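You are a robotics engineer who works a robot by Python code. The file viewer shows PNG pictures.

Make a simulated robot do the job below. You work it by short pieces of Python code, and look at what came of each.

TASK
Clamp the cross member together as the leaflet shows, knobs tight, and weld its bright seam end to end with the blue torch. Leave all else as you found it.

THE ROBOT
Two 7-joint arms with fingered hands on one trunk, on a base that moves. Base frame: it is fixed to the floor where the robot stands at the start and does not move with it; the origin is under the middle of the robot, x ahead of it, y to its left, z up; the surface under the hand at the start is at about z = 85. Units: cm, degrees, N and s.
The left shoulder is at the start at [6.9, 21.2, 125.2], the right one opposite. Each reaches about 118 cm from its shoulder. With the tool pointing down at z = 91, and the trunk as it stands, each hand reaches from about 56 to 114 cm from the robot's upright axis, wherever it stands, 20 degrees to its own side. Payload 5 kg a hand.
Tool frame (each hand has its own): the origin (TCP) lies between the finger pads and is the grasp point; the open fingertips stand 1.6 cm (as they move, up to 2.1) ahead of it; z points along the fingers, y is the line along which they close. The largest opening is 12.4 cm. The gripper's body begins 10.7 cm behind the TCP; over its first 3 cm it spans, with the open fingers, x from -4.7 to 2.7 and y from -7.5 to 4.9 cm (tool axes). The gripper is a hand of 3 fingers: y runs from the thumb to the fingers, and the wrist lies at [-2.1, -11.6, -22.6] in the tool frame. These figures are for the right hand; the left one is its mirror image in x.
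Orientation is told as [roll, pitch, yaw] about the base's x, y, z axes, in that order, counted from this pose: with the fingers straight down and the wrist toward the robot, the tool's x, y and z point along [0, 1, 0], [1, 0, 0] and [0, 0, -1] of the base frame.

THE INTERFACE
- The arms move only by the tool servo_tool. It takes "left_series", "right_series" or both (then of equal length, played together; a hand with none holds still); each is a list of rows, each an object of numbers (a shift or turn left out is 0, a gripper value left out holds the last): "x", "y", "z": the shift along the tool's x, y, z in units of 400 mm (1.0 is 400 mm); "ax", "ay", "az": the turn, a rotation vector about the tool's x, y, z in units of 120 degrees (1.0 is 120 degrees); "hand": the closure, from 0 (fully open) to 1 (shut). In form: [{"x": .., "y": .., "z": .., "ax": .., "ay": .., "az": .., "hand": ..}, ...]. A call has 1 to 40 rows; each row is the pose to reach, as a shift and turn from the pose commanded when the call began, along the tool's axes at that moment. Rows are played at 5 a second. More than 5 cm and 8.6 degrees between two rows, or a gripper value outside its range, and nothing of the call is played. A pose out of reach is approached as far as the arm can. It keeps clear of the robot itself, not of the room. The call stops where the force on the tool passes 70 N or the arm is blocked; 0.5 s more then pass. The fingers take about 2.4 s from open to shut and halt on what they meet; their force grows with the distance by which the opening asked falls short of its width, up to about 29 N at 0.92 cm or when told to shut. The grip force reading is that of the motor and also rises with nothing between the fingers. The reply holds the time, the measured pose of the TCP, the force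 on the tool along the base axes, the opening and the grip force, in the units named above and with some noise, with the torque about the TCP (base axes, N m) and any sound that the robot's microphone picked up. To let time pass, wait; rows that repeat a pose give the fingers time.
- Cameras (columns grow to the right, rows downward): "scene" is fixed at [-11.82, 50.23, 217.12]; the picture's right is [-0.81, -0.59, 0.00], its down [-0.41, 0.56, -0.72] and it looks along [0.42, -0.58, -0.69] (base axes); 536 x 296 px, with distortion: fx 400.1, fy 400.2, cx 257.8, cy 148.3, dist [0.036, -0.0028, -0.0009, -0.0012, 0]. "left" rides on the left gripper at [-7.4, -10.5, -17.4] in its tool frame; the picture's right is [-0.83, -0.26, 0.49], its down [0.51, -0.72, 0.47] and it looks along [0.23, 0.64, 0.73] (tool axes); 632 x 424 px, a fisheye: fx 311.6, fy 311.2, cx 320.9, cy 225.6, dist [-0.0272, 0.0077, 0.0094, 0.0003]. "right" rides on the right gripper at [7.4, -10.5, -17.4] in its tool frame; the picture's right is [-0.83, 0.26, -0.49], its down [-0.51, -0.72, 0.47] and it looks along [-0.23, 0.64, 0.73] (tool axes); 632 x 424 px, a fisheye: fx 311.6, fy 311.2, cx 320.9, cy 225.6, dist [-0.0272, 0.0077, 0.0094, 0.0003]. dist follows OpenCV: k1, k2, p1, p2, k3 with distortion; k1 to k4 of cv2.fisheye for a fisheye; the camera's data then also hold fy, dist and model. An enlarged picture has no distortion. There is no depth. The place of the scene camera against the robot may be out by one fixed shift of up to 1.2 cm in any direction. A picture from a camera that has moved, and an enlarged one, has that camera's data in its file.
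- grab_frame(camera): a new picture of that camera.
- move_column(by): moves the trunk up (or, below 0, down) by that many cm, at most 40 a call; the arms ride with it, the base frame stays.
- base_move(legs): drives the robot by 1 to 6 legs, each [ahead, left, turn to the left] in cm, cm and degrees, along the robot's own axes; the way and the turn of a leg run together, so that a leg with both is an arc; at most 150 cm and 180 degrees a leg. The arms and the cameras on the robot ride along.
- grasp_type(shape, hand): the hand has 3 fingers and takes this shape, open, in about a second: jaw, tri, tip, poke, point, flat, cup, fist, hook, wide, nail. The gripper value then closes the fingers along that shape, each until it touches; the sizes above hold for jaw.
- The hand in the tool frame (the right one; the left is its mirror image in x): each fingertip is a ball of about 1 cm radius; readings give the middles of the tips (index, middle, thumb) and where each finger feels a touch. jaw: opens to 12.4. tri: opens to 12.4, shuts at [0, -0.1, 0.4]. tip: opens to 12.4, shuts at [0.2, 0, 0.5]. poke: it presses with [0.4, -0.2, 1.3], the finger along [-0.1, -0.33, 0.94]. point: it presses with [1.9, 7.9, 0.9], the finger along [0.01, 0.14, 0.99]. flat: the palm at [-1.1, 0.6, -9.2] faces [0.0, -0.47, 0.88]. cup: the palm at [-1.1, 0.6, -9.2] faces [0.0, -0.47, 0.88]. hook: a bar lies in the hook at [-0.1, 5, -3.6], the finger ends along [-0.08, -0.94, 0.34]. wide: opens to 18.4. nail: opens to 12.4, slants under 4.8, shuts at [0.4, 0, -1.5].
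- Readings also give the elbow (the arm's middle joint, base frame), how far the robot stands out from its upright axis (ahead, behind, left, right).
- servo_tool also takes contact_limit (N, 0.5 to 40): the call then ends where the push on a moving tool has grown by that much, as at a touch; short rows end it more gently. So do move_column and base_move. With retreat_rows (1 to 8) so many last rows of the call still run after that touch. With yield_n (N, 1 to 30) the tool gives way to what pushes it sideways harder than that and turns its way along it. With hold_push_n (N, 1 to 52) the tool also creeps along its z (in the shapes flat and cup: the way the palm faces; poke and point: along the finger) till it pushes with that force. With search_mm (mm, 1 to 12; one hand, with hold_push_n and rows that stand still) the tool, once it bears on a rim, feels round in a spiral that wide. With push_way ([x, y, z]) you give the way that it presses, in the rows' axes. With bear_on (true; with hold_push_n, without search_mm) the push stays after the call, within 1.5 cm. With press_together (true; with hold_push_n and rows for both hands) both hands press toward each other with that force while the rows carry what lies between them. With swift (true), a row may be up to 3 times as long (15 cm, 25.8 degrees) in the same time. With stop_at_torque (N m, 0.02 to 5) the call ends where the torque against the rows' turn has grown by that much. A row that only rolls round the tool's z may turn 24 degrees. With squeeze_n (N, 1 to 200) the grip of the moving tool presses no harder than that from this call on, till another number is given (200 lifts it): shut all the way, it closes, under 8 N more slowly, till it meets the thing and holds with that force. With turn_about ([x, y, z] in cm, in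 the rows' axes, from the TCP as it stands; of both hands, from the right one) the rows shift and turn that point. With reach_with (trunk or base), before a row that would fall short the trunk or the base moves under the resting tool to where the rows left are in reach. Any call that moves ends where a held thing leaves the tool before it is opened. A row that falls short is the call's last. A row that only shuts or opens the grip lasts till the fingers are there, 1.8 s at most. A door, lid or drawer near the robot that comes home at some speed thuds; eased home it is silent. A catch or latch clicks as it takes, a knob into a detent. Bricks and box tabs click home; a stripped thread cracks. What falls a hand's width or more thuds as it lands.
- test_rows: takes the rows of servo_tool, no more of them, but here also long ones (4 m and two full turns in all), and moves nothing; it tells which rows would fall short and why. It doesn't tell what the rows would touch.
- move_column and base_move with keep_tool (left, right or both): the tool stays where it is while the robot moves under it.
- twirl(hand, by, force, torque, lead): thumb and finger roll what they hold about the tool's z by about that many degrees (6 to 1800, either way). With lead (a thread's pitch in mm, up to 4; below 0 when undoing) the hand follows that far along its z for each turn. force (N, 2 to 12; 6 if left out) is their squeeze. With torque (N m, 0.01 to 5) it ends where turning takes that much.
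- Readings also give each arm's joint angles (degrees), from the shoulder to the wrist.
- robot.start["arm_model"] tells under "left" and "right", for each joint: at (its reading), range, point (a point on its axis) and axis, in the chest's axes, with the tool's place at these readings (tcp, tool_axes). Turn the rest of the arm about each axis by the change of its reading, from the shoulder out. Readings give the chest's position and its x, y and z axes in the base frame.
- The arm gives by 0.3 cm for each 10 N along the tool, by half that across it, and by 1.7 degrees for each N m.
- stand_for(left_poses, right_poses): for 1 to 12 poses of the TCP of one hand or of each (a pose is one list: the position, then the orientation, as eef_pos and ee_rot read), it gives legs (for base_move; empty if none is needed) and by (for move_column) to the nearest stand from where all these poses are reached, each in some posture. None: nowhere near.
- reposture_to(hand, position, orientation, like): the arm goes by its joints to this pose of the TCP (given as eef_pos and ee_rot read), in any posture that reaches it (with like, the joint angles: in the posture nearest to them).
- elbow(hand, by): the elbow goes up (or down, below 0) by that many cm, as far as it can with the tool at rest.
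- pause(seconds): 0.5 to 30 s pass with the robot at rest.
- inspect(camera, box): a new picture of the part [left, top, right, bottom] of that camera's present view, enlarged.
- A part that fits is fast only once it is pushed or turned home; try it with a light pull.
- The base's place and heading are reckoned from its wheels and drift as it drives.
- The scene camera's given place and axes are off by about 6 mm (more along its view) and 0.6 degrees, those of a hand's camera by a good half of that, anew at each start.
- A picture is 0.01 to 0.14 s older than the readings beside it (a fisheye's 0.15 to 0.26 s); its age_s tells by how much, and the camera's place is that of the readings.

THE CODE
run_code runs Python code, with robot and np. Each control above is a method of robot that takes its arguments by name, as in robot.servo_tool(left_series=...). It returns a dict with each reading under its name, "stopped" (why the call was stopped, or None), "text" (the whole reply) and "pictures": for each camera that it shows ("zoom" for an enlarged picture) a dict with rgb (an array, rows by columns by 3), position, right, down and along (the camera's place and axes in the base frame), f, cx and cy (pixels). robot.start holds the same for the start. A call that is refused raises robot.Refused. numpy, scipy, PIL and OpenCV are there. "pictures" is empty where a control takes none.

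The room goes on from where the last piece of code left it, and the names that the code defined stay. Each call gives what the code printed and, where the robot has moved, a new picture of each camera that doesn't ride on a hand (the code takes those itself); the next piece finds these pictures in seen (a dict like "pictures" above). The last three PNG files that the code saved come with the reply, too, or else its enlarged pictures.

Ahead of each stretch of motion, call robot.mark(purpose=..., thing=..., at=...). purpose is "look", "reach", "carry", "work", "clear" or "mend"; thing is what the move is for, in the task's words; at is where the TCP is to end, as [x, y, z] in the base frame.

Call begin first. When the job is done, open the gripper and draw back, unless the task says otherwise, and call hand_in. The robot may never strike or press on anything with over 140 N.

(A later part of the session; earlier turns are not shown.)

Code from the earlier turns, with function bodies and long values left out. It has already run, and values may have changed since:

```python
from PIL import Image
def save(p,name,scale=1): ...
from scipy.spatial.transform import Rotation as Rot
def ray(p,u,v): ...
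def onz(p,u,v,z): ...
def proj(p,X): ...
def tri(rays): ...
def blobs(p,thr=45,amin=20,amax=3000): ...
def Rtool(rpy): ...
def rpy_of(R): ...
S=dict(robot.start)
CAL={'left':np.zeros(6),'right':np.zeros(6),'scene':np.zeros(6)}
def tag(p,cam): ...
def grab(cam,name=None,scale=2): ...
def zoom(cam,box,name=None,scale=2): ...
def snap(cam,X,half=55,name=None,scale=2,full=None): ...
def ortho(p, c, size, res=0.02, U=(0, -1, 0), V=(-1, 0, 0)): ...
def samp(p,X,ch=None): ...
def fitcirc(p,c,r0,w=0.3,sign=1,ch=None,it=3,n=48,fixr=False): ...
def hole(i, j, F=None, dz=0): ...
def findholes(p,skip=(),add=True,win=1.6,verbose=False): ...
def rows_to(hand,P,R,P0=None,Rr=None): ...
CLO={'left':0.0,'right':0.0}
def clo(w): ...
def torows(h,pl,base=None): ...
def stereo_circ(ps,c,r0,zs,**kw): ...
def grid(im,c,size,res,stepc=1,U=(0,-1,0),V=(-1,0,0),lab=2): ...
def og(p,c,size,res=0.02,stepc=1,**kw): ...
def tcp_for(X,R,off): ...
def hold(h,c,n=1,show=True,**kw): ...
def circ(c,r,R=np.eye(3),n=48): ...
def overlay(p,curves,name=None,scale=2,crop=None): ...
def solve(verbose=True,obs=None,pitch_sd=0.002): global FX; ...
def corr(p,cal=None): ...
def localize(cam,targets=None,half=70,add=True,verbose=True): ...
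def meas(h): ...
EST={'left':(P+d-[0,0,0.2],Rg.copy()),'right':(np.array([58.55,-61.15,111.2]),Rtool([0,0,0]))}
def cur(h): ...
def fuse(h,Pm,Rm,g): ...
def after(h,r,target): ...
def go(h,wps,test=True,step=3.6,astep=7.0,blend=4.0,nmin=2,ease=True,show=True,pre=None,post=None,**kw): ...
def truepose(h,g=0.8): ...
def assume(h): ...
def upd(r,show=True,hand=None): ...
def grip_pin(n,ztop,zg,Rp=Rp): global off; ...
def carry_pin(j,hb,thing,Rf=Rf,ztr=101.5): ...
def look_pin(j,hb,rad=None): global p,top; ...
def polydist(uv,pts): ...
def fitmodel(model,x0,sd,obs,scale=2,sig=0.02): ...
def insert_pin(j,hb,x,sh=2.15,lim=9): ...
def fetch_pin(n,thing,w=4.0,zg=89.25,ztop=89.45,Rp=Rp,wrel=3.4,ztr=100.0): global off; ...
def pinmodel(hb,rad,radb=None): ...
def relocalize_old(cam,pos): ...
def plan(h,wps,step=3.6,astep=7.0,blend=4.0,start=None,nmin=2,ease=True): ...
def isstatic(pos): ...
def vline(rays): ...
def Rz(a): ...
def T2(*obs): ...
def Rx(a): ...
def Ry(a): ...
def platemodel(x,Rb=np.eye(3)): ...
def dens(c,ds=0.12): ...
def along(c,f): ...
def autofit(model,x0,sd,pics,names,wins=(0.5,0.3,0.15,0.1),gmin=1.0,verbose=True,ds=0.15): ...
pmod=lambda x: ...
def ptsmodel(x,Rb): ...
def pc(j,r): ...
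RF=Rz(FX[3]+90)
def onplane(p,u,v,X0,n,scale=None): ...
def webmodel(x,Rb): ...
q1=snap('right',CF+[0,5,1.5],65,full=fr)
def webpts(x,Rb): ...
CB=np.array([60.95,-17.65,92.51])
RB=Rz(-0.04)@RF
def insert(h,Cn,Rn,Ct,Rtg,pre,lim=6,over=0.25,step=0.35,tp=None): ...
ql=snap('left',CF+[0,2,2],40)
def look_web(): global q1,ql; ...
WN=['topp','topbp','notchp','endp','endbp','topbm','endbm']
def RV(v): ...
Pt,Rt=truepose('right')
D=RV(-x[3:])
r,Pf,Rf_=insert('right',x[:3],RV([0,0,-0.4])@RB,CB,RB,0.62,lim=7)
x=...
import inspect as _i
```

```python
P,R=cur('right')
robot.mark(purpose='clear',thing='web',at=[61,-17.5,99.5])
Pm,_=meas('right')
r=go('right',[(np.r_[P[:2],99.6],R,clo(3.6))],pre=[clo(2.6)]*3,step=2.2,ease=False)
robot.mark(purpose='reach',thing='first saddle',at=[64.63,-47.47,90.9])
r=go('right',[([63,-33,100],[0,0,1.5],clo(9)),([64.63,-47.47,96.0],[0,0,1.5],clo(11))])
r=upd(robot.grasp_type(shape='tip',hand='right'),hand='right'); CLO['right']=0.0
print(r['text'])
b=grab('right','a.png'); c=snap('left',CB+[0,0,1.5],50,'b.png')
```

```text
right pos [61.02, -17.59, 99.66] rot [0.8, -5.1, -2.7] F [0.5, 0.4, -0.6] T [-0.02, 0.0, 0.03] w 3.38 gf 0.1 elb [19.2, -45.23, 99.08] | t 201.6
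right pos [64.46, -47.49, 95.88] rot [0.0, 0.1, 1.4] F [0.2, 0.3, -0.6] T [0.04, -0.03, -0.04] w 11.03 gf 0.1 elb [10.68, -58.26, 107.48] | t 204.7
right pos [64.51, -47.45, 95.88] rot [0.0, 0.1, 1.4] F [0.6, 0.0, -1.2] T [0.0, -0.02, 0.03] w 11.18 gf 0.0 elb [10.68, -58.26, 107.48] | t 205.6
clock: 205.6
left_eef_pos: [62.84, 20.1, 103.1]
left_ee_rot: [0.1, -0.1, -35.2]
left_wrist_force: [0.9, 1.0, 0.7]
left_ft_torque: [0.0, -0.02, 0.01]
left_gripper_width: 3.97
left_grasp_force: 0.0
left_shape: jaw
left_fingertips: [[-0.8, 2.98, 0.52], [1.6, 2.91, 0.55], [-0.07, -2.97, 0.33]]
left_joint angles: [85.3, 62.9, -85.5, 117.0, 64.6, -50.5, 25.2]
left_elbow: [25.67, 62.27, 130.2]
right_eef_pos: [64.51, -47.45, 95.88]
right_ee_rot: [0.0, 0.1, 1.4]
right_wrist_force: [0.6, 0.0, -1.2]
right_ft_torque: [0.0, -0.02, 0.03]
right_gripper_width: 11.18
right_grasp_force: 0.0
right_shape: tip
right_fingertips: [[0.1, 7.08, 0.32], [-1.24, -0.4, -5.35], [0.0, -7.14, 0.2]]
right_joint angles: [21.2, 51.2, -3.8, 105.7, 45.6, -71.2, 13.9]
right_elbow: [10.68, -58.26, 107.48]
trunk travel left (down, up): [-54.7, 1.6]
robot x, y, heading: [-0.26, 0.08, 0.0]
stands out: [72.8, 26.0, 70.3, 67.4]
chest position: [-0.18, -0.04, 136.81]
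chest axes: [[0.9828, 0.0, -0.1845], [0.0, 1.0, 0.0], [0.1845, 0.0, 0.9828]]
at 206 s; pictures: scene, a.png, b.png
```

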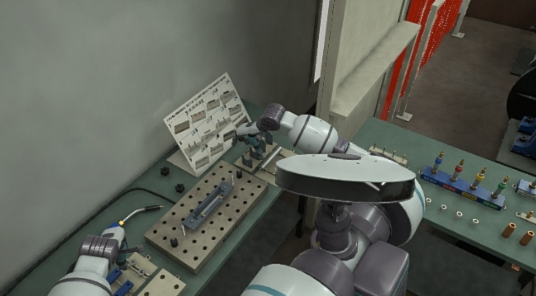

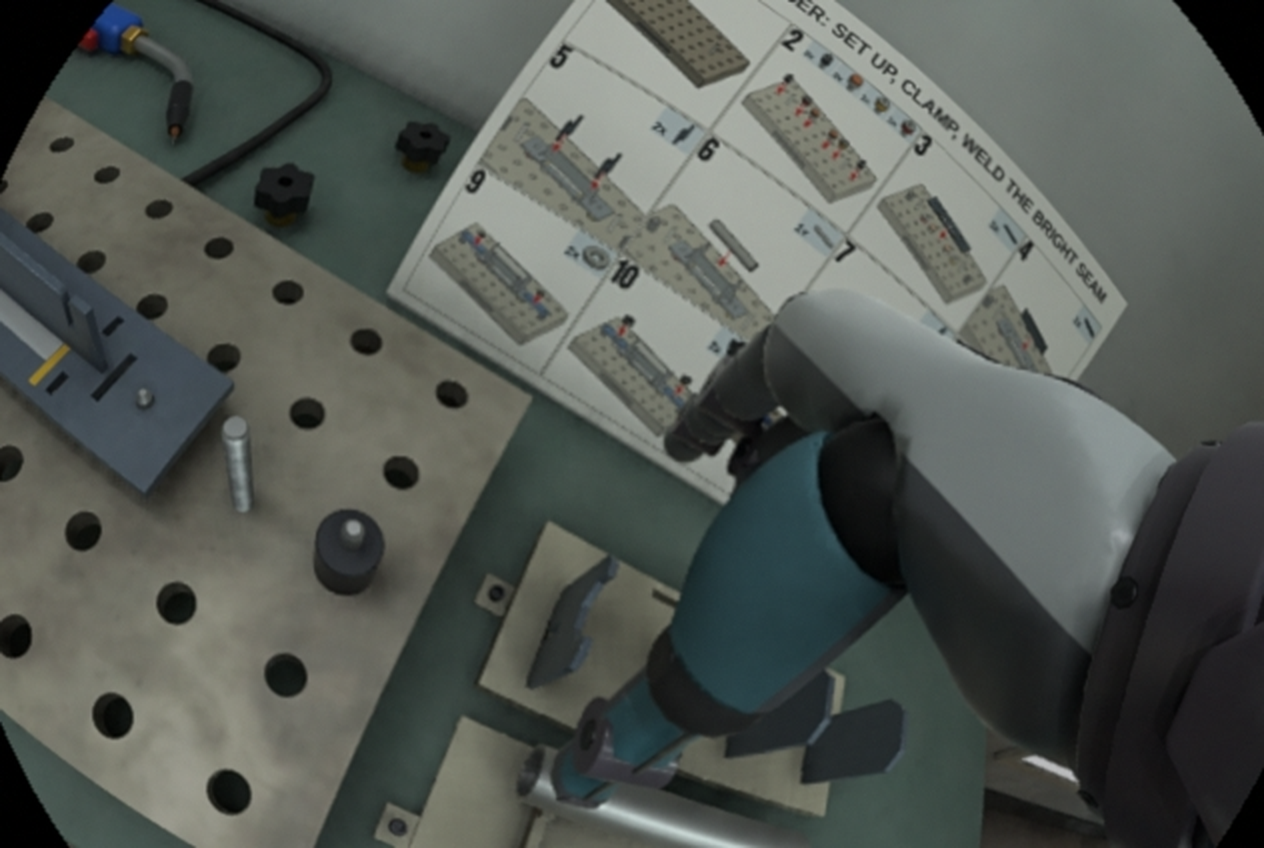

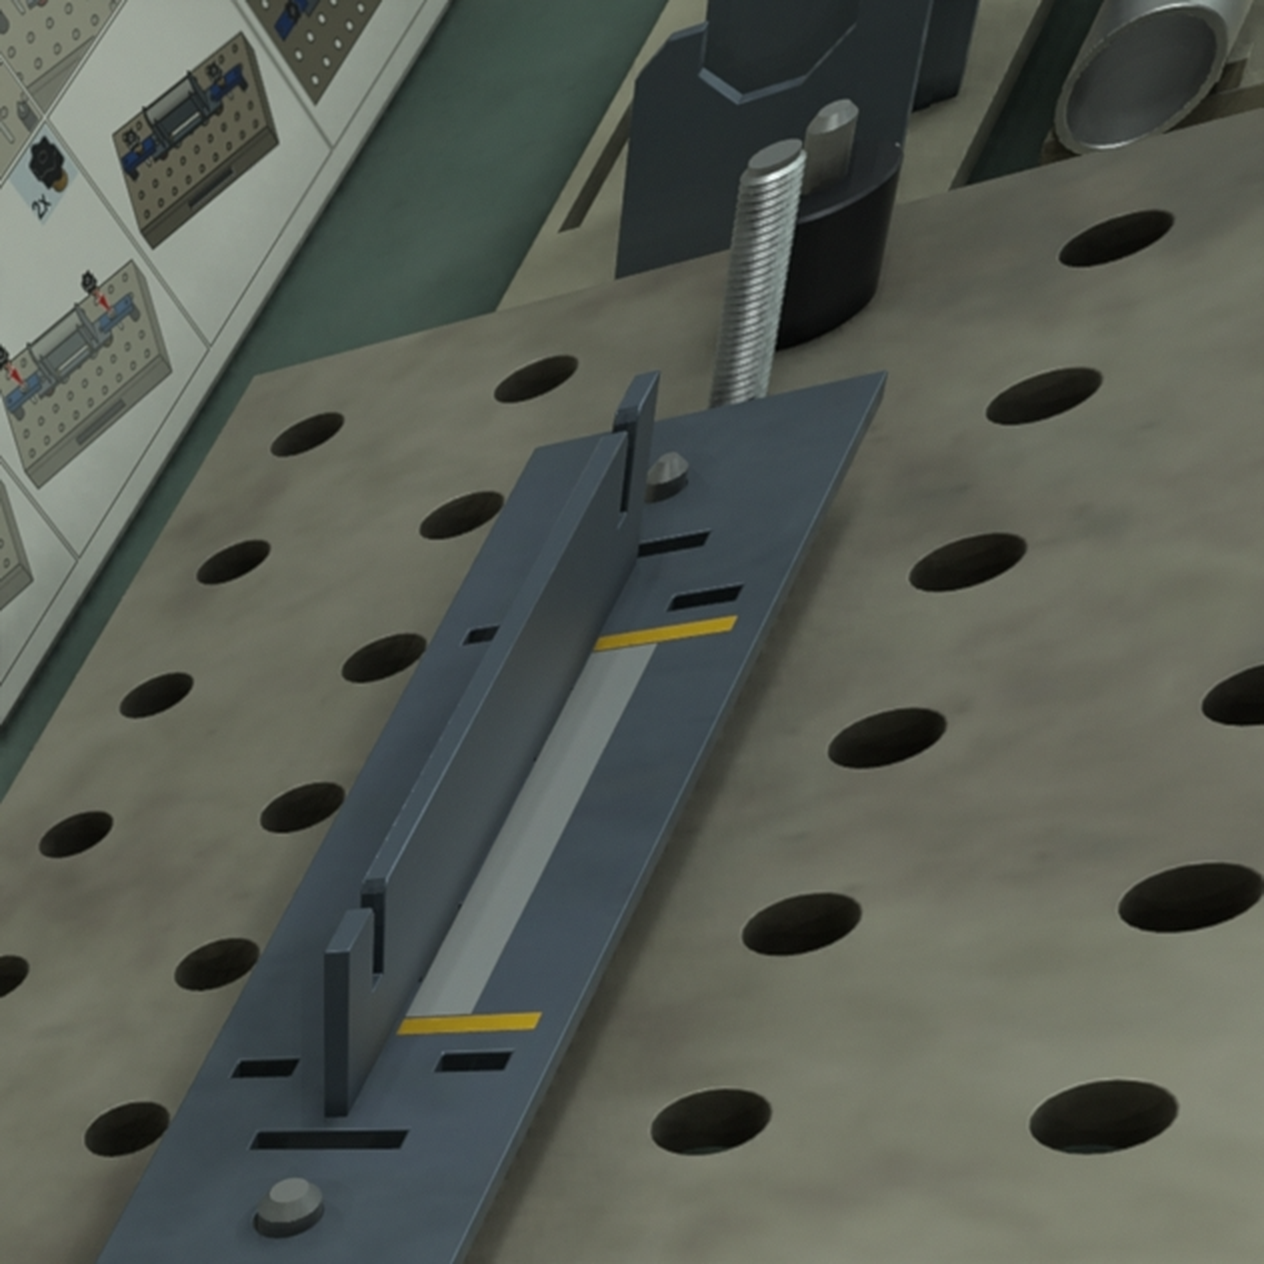

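```python
localize('right',add=False); localize('left',add=False)
print(truepose('right')[0],rpy_of(truepose('right')[1]),cur('right')[0])
SA1=np.array([64.63,-47.47,86.1])
q1=snap('right',SA1+[0,0,3],45,'a.png'); ql=snap('left',SA1+[0,0,4],22,'b.png')
Image.fromarray(og(ql,[64.63,-47.27,89],8,0.01,U=(-1,0,0),V=(0,0,-1))).save('c.png')
```

```text
localized right 13 holes; dev [ 0.05 -0.09 -0.04 -0.06  0.1  -0.14] err 0.003
localized left 39 holes; dev [ 0.09  0.01  0.02 -0.04  0.03  0.02] err 0.003
[ 64.46 -47.34  95.91] [0.1  0.04 1.54] [ 64.58 -47.48  95.96]
at 206 s; pictures: a.png, b.png, c.png
```

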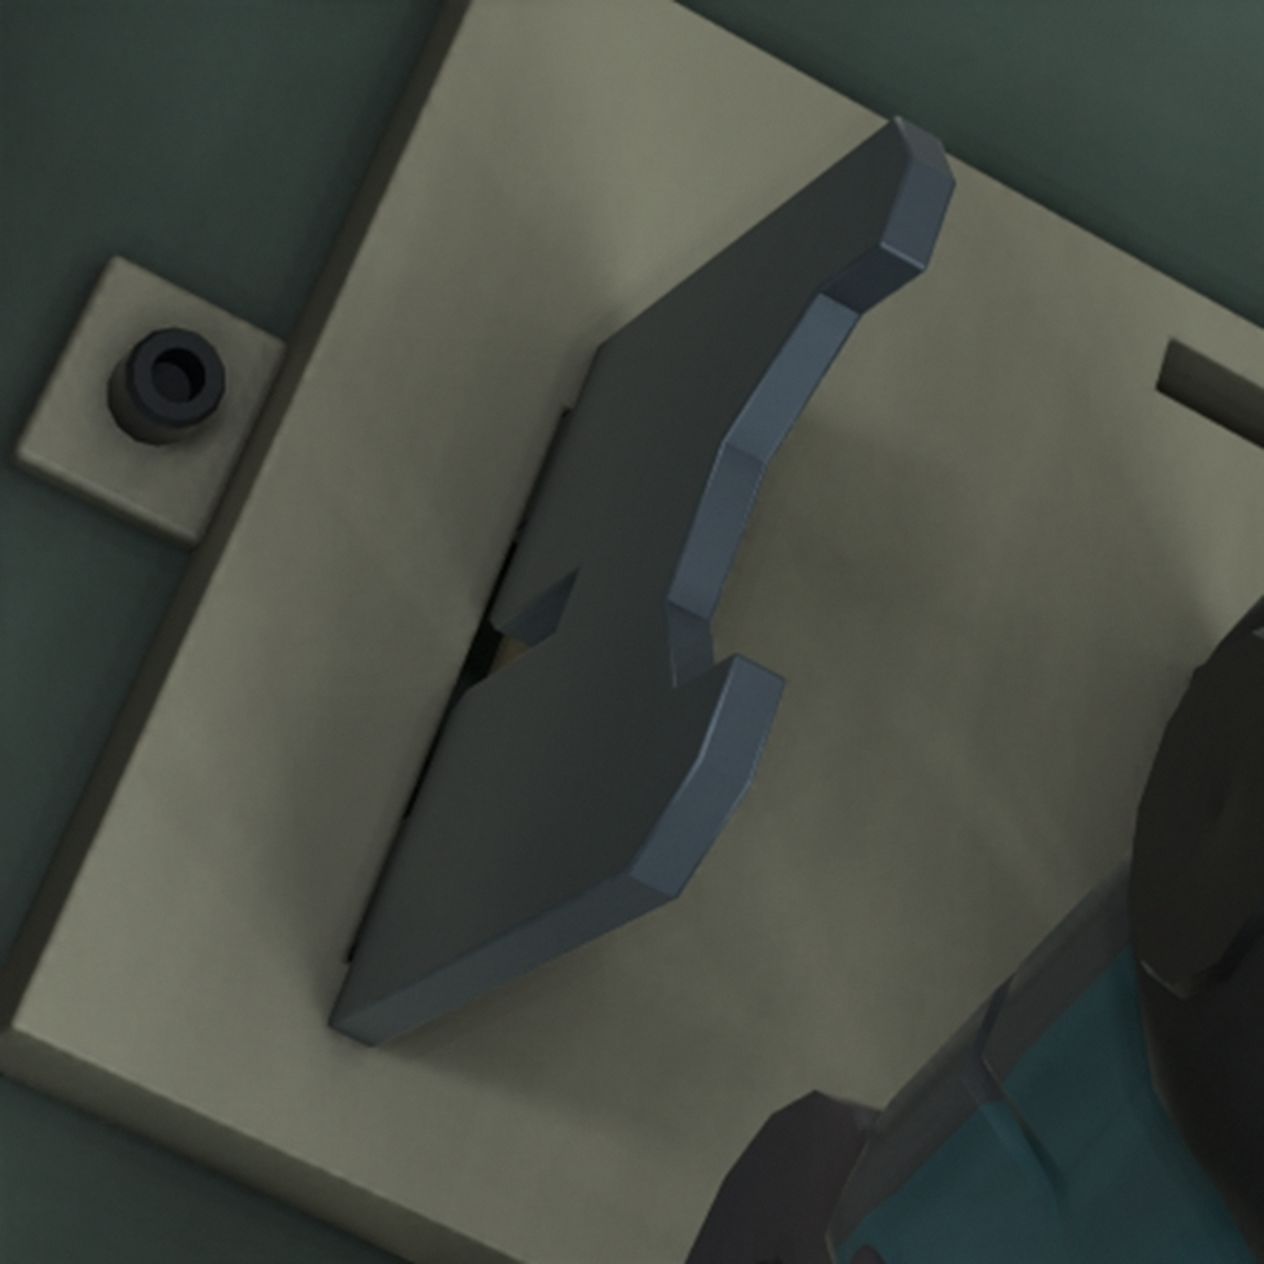

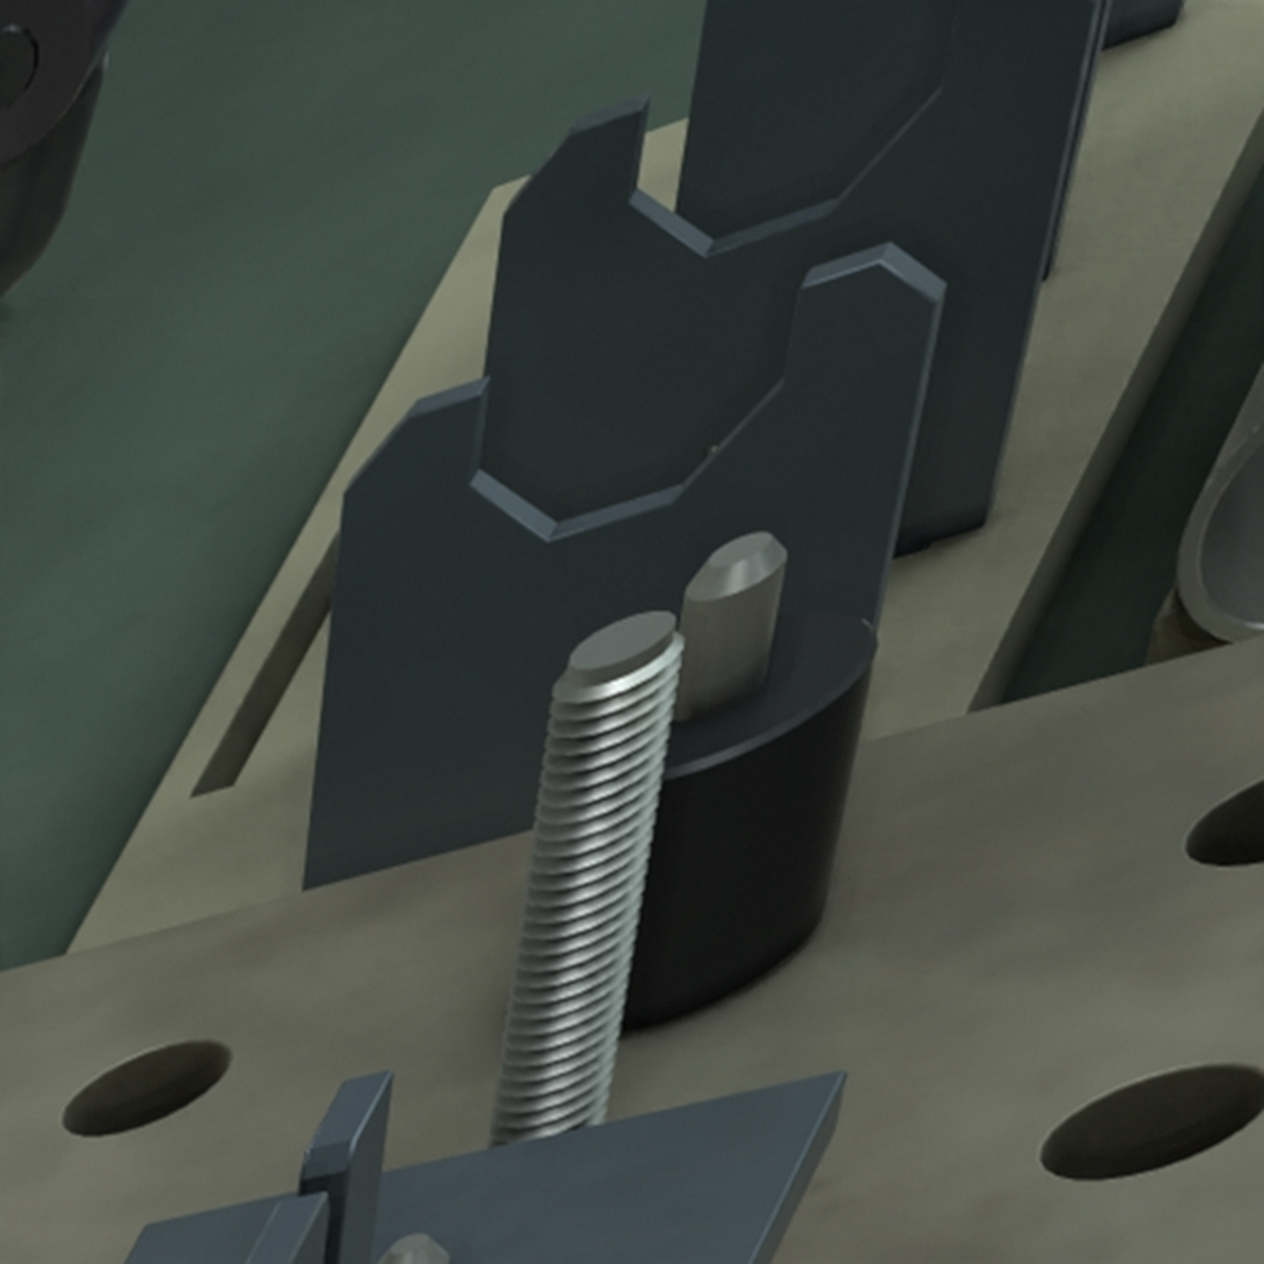

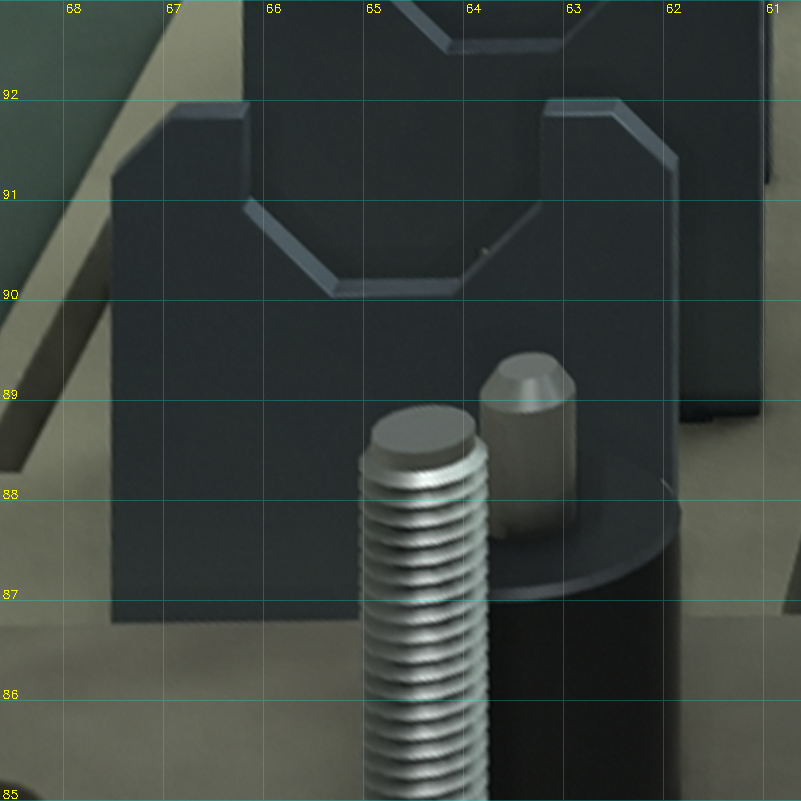

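```python
SH=np.array([2.8,5.75,0.6,1.48,0.95,0.61,1.82,1.8])
def sadmodel(x,Rb=RF,sh=None):
    W_,H,c_,a,d1,b,d2,sl=SH if sh is None else sh
    R=Rot.from_rotvec(np.radians(x[3:6])).as_matrix()@Rb; c=np.array(x[:3]); Wd=lambda pts:c+np.array(pts,float)@R.T
    m={}
    for u,f in ((0.2,'L'),(-0.2,'R')):
        for s,n in ((1,'f'),(-1,'b')):
            pts=[(W_,0),(W_,H-c_),(W_-c_,H),(a,H),(a,H-d1),(b,H-d2)]
            for k,(v,w) in enumerate(pts): m[f+n+str(k)]=Wd([(u,s*v,w)])
            m[f+n+'s']=Wd([(u,s*0.25,sl)])
            m[f+n+'side']=Wd([(u,s*W_,0.1),(u,s*W_,H-c_)]); m[f+n+'ear']=Wd([(u,s*v,w) for v,w in pts[1:4]]); m[f+n+'notch']=Wd([(u,s*v,w) for v,w in pts[3:]]+[(u,0,H-d2)])
            m[f+n+'foot']=Wd([(u,s*v,w) for v,w in [(W_,0),(2.19,0),(2.19,-0.6),(1.21,-0.6),(1.21,0),(0.25,0),(0.25,sl),(0,sl)]])
    return m
ob=[(q1,n,[p]) for n,p in dict(Lf0=(330,1023),Rf0=(373,1046),Lf1=(630,874),Rf1=(676,897),Lf2=(701,755),Rf2=(749,780),Lf3=(736,655),Rf3=(785,679),Lf4=(676,686),Lf5=(668,601),Rf5=(710,620),Lb5=(723,442),Rb5=(765,463),Lb4=(820,293),Rb4=(861,314),Lb3=(881,244),Rb3=(925,268),Lb2=(910,158),Rb2=(955,181),Lb1=(895,118),Rb1=(938,139),Lb0=(598,348),Lbs=(579,567),Lfs=(556,633)).items()]
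ob+=[(ql,n,[p]) for n,p in dict(Lb1=(344,494),Lb2=(411,414),Lb3=(482,395),Lb4=(471,485),Lb5=(549,541),Lf5=(676,502),Lf3=(802,289),Lf2=(881,263),Lf1=(936,303)).items()]
x=fitmodel(lambda x:sadmodel(x[:6],RF,x[6:]),np.r_[SA1,0,0,0,SH],[.5,.5,.5,3,3,3]+[.2]*8,ob)
SH=x[6:].copy(); XS1=x[:6].copy()
m=sadmodel(XS1); overlay(q1,[m[k] for k in m if len(m[k])>1],'a.png')
print(q1['position'],RF)
```

```text
fit [ 64.71 -47.38  86.11  -0.09  -0.17  -0.01   2.78   5.78   0.6    1.49   0.92   0.61   1.79   1.87] +- [0.01 0.01 0.04 0.15 0.11 0.13 0.   0.04 0.01 0.   0.01 0.01 0.01 0.04] res [0.02, 0.03, 0.05, 0.03, 0.03, 0.05, 0.02, 0.02, 0.04, 0.05, 0.05, 0.02, 0.03, 0.04, 0.02, 0.04, 0.04, 0.03, 0.05, 0.03, 0.04, 0.02, 0.01, 0.01, 0.02, 0.04, 0.05, 0.04, 0.05, 0.06, 0.04, 0.04, 0.01]
[ 53.55 -40.07 113.71] [[-0.03 -1.    0.  ]
 [ 1.   -0.03  0.  ]
 [ 0.    0.    1.  ]]
at 206 s; pictures: a.png
```

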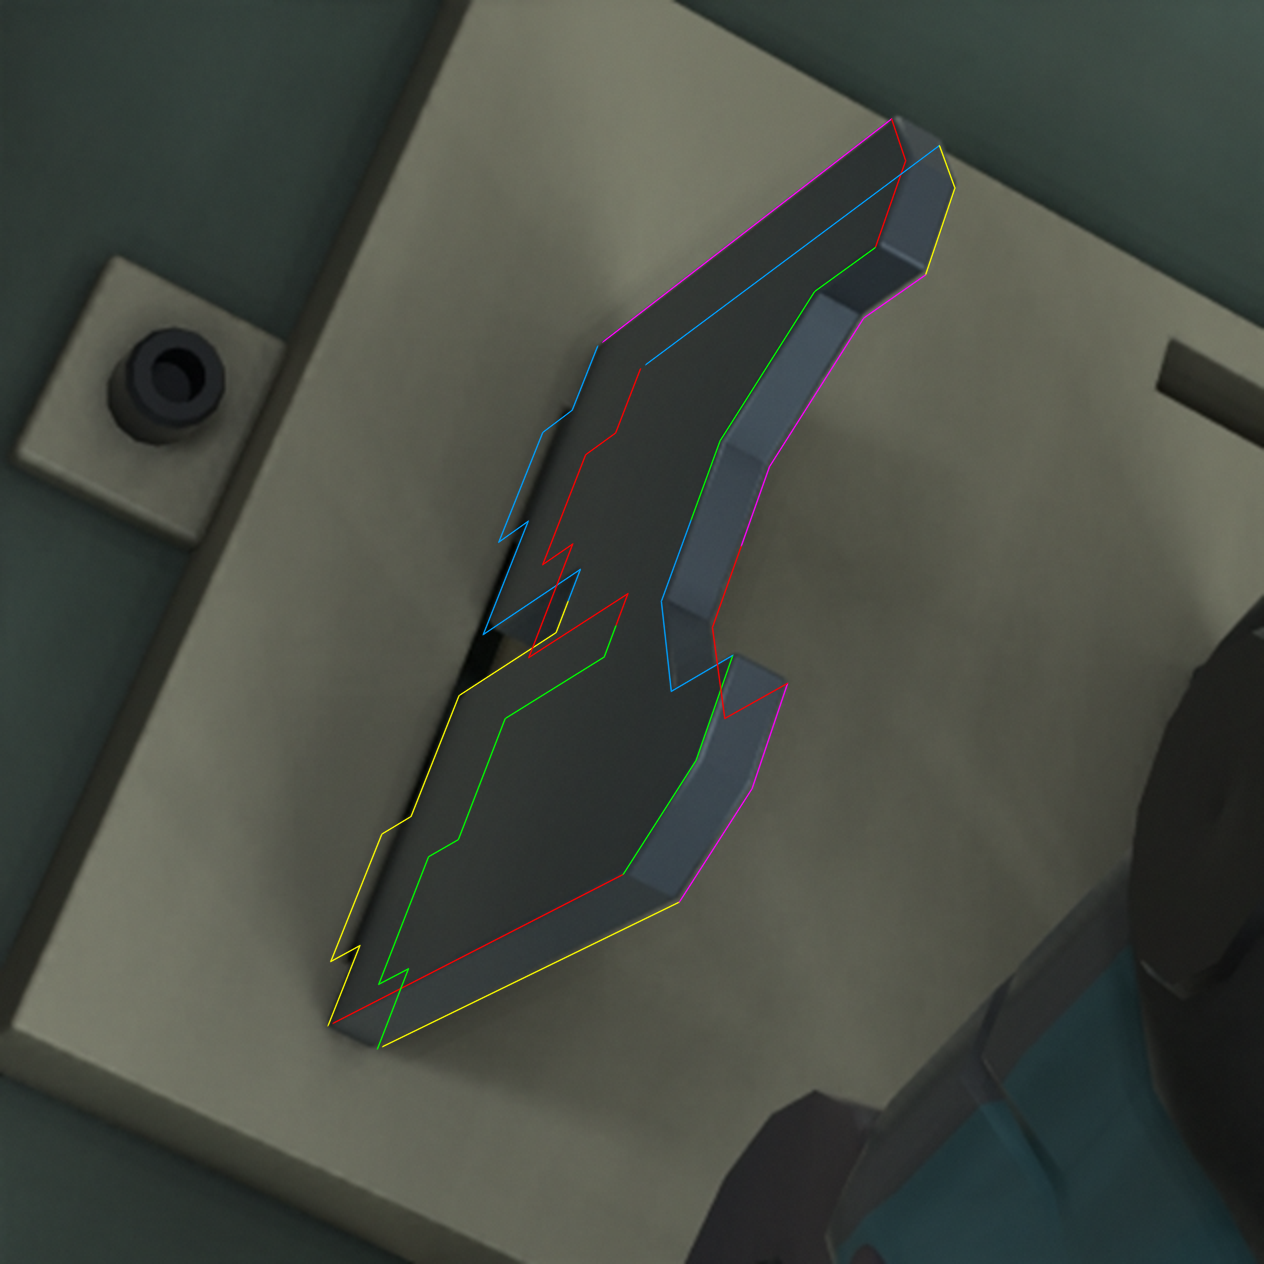

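```python
src=_i.getsource(sadmodel).replace("for u,f in ((0.2,'L'),(-0.2,'R')):","for u,f in ((TH/2,'L'),(-TH/2,'R')):")
TH=0.34
exec(src)
x=fitmodel(lambda x:sadmodel(x[:6],RF,x[6:]),np.r_[SA1,0,0,0,SH],[.5,.5,.5,3,3,3]+[.2]*8,ob)
SH=x[6:].copy(); XS1=x[:6].copy()
EST['right']=truepose('right')
Rg=Rtool([0,0,-0.4]); Xp=XS1[:3]+[0,0,4.2]
Pg=tcp_for(Xp,Rg,[0.12,0,0.42]); print(Pg)
r=go('right',[(Pg+[0,0,2.5],Rg,clo(8.5)),(Pg,Rg,clo(7.0))],step=2.0,blend=1.5)
print(S['right_fingertips'])
localize('right',add=False); Pt,Rt=truepose('right'); print(Pt,rpy_of(Rt))
tips=Pt+np.array(S['right_fingertips'])@Rt.T; print('tips in saddle frame',(tips-XS1[:3])@RF)
q2=snap('right',Xp,90)
overlay(q2,[circ(t,1.0,np.stack([corr(q2)['right'],corr(q2)['down'],corr(q2)['along']],1)) for t in tips[[0,2]]],'a.png')
```

```text
fit [ 64.72 -47.37  86.1    0.04  -0.19   0.02   2.78   5.78   0.6    1.49   0.93   0.61   1.79   1.84] +- [0.01 0.01 0.04 0.15 0.11 0.14 0.   0.04 0.01 0.   0.01 0.01 0.01 0.04] res [0.02, 0.01, 0.02, 0.02, 0.05, 0.04, 0.01, 0.01, 0.05, 0.03, 0.03, 0.0, 0.01, 0.02, 0.01, 0.03, 0.03, 0.03, 0.03, 0.02, 0.03, 0.02, 0.03, 0.01, 0.02, 0.04, 0.05, 0.04, 0.05, 0.07, 0.04, 0.04, 0.01]
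[ 64.71 -47.49  90.72]
right pos [64.68, -47.41, 90.63] rot [0.1, 0.2, -0.5] F [-0.3, 0.0, 0.6] T [0.0, -0.02, 0.01] w 6.96 gf 0.0 elb [10.12, -56.88, 105.46] | t 208.0
[[0.02, 4.38, 0.47], [-1.27, -0.34, -5.72], [0.01, -4.64, 0.41]]
localized right 14 holes; dev [ 0.15 -0.01  0.01 -0.07 -0.01 -0.11] err 0.003
[ 64.71 -47.24  90.63] [ 0.09  0.13 -0.39]
tips in saddle frame [[ 0.01 -4.37  4.06]
 [-1.14  0.37 10.25]
 [ 0.29  4.64  4.14]]
at 208 s; pictures: scene, a.png
```

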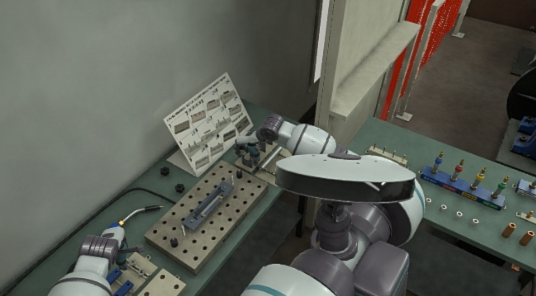

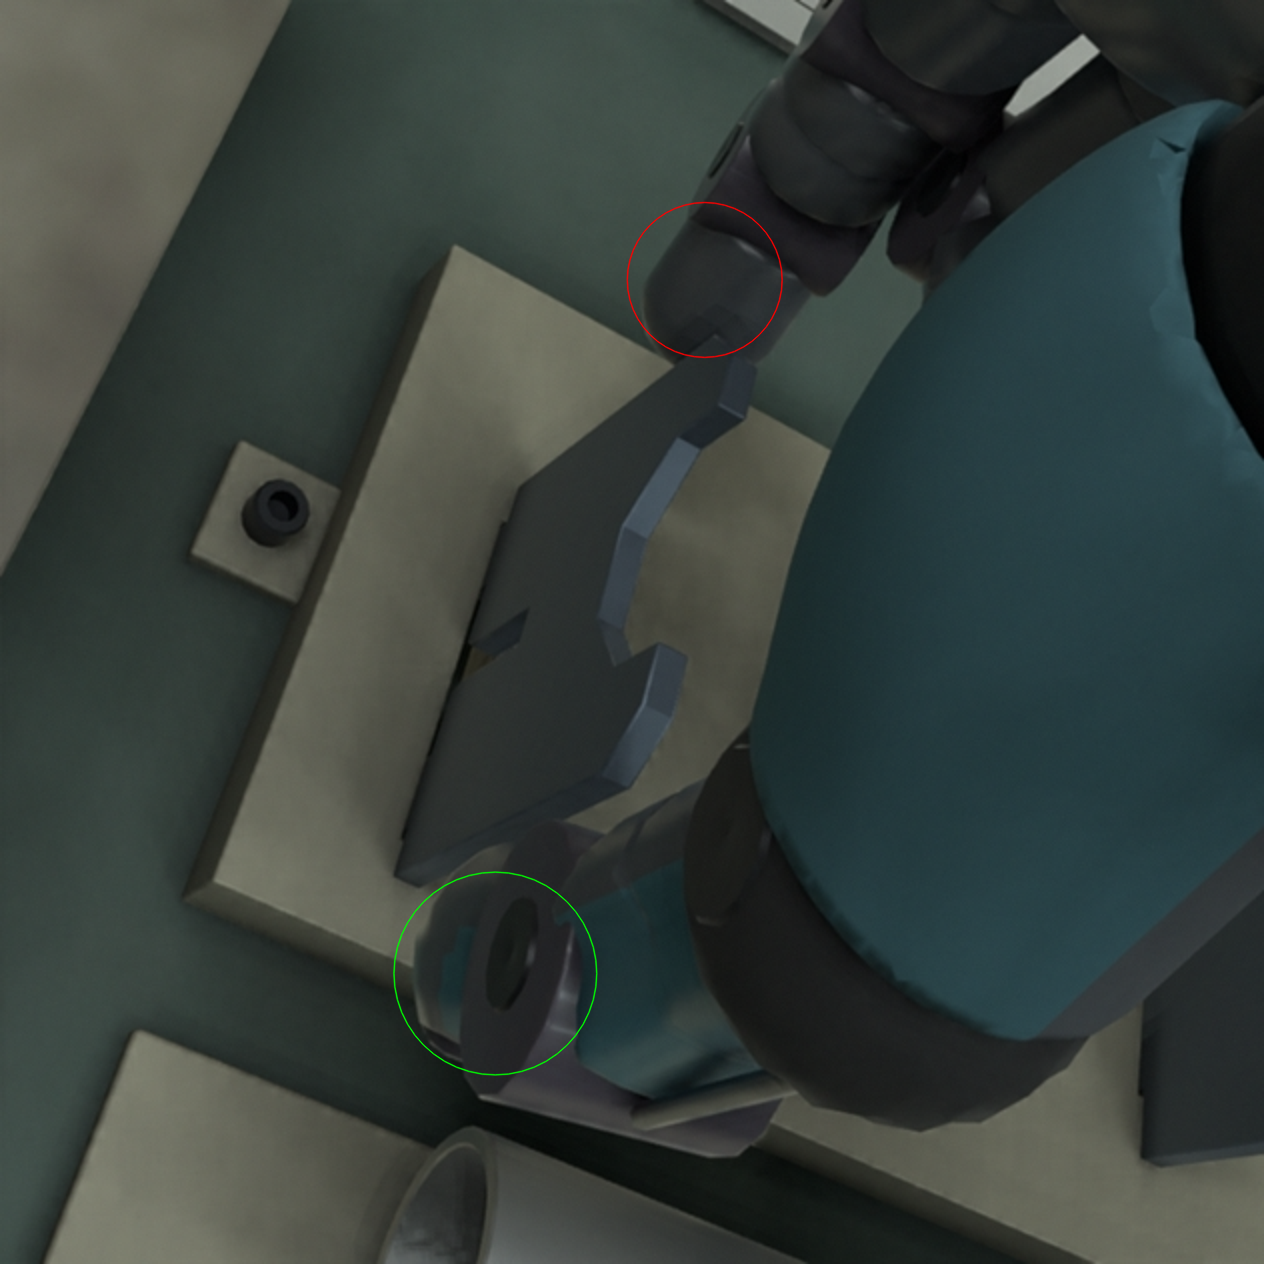

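```python
def sil(p,t,r=1.0):
    p=corr(p); d=t-p['position']; d/=np.linalg.norm(d); a=np.cross(d,[0,0,1]); a/=np.linalg.norm(a); return circ(t,r,np.stack([a,np.cross(d,a),d],1))
for k,n in ((0,'a.png'),(2,'b.png')):
    q=snap('right',tips[k]+[0,0,0.5],36)
    t=tips[k]; sg=1 if k==0 else -1
    ax=np.array([t-0.5*Rt@[0,sg*0.45,-0.9],t+3*Rt@[0,sg*0.45,-0.9]])
    overlay(q,[sil(q,t),ax,t[None]],n)
print(CAL)
```

```text
{'left': array([-0.01,  0.18,  0.05, -0.22, -0.1 , -0.35]), 'right': array([ 0.24, -0.24, -0.35, -0.35, -0.11,  0.04]), 'scene': array([ 0.02, -0.81,  0.09,  0.58, -0.02, -0.14])}
at 208 s; pictures: a.png, b.png
```

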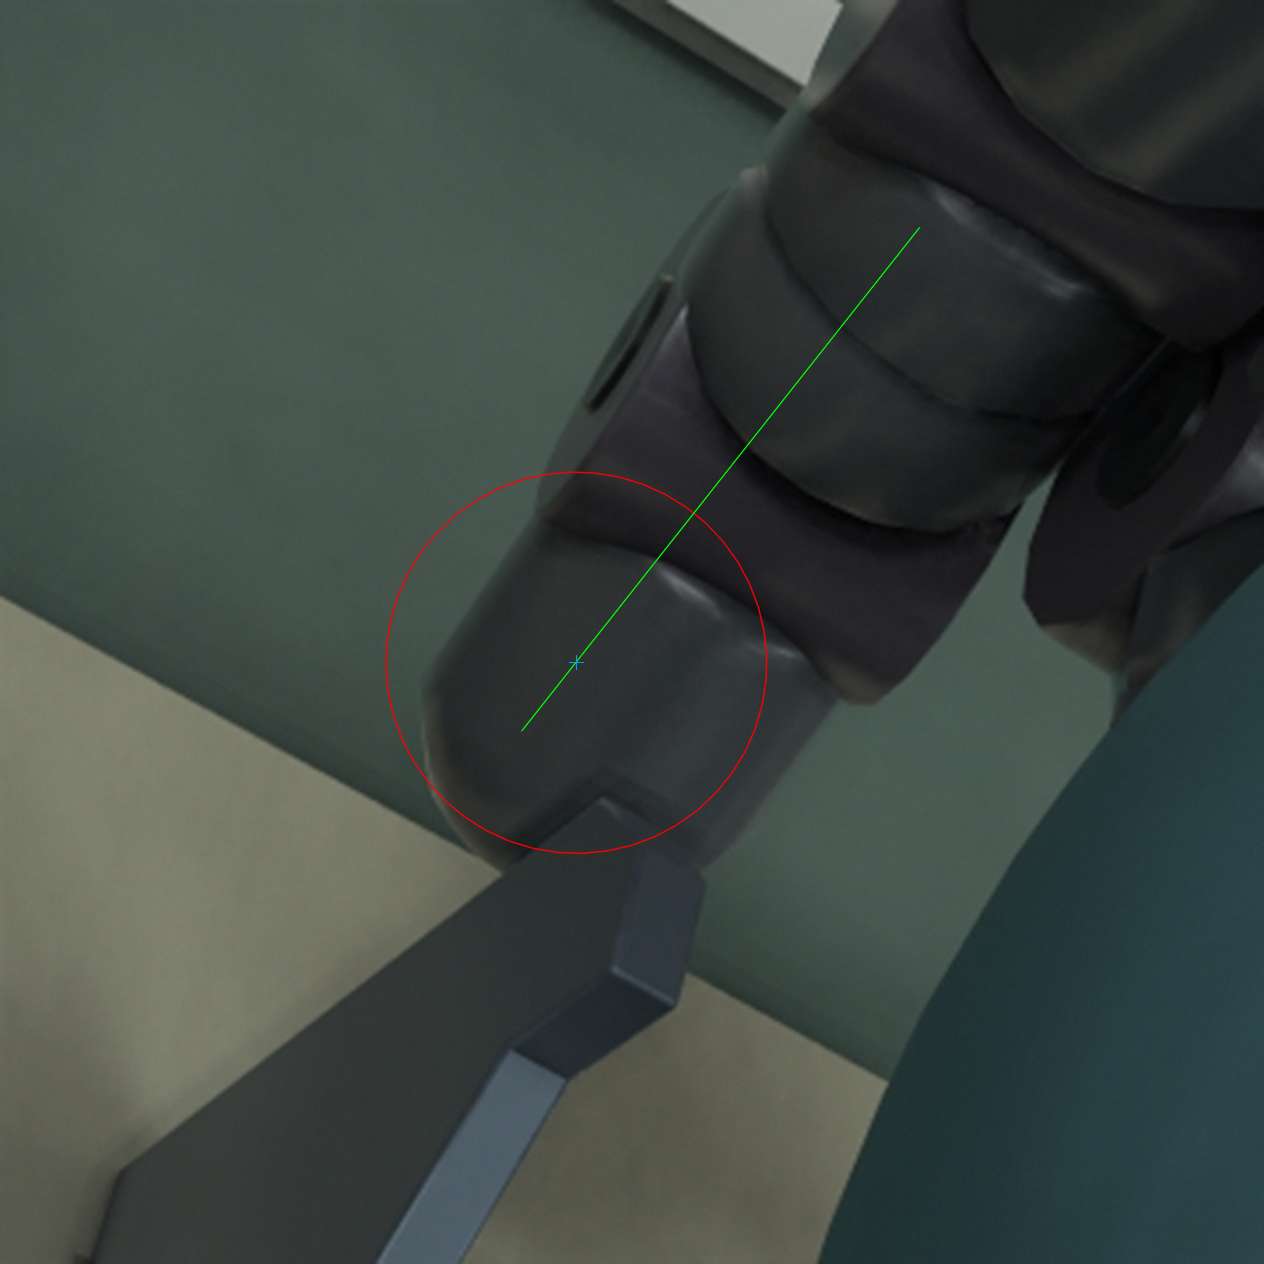

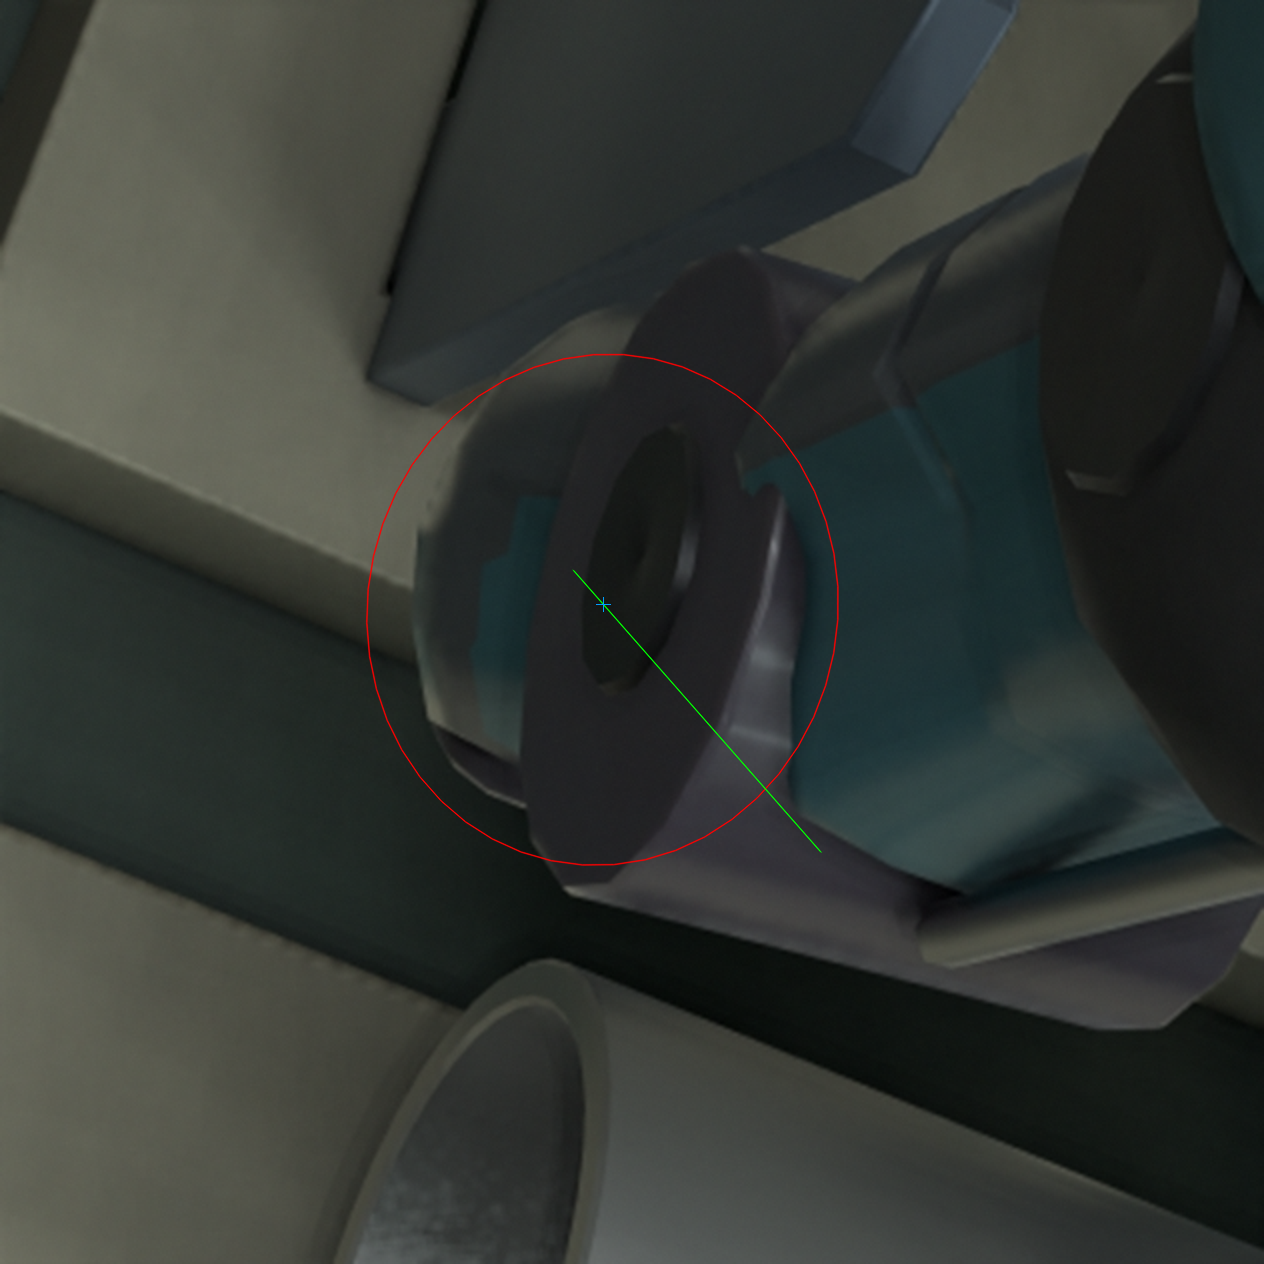

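```python
EST['right']=(Pt,Rt)
Rg=Rtool([0,0,1.6]); Pg=tcp_for(XS1[:3]+[0,0,4.15],Rg,[-0.22,0,0.45]); print(Pg-Pt)
r=go('right',[(Pg,Rg,clo(6.6))],ease=1,post=[clo(6.2),1,1,1,1],squeeze_n=8)
print(S['right_fingertips'])
localize('right',add=False); Pt,Rt=truepose('right'); print(Pt,rpy_of(Rt))
q2=snap('right',Xp,80)
SN=['Lfside','Rfside','Lbside','Lfear','Rfear','Lbear','Rbear','Lfnotch','Lbnotch','Rbnotch']
x=autofit(sadmodel,XS1,[.2,.2,.1,3,3,3],[q2],SN,wins=(0.15,0.1,0.06))
m=sadmodel(x); overlay(q2,[m[k] for k in SN],'a.png')
```

```text
[0.   0.09 0.06]
right pos [64.74, -47.57, 90.86] rot [-0.1, -0.3, 1.3] F [-0.14, 0.11, 0.0] T [-0.02, 0.01, -0.03] w 5.08 gf 8.1 elb [10.23, -57.05, 105.71] | t 210.7
   > right_touch: [[0.0, 2.74, 0.53], -, [-0.03, -2.85, 0.41]]
[[0.02, 3.42, 0.55], [-1.17, -0.4, -6.82], [-0.03, -3.75, 0.41]]
localized right 13 holes; dev [ 0.03 -0.08 -0.03 -0.02  0.06 -0.07] err 0.002
[ 64.68 -47.51  90.88] [-0.04 -0.32  1.37]
autofit [ 64.68 -47.34  86.14  -0.1   -0.19   0.02] inliers 143/169 sd [0.07 0.05 0.07 0.44 0.64 0.26]
at 211 s; pictures: scene, a.png
```

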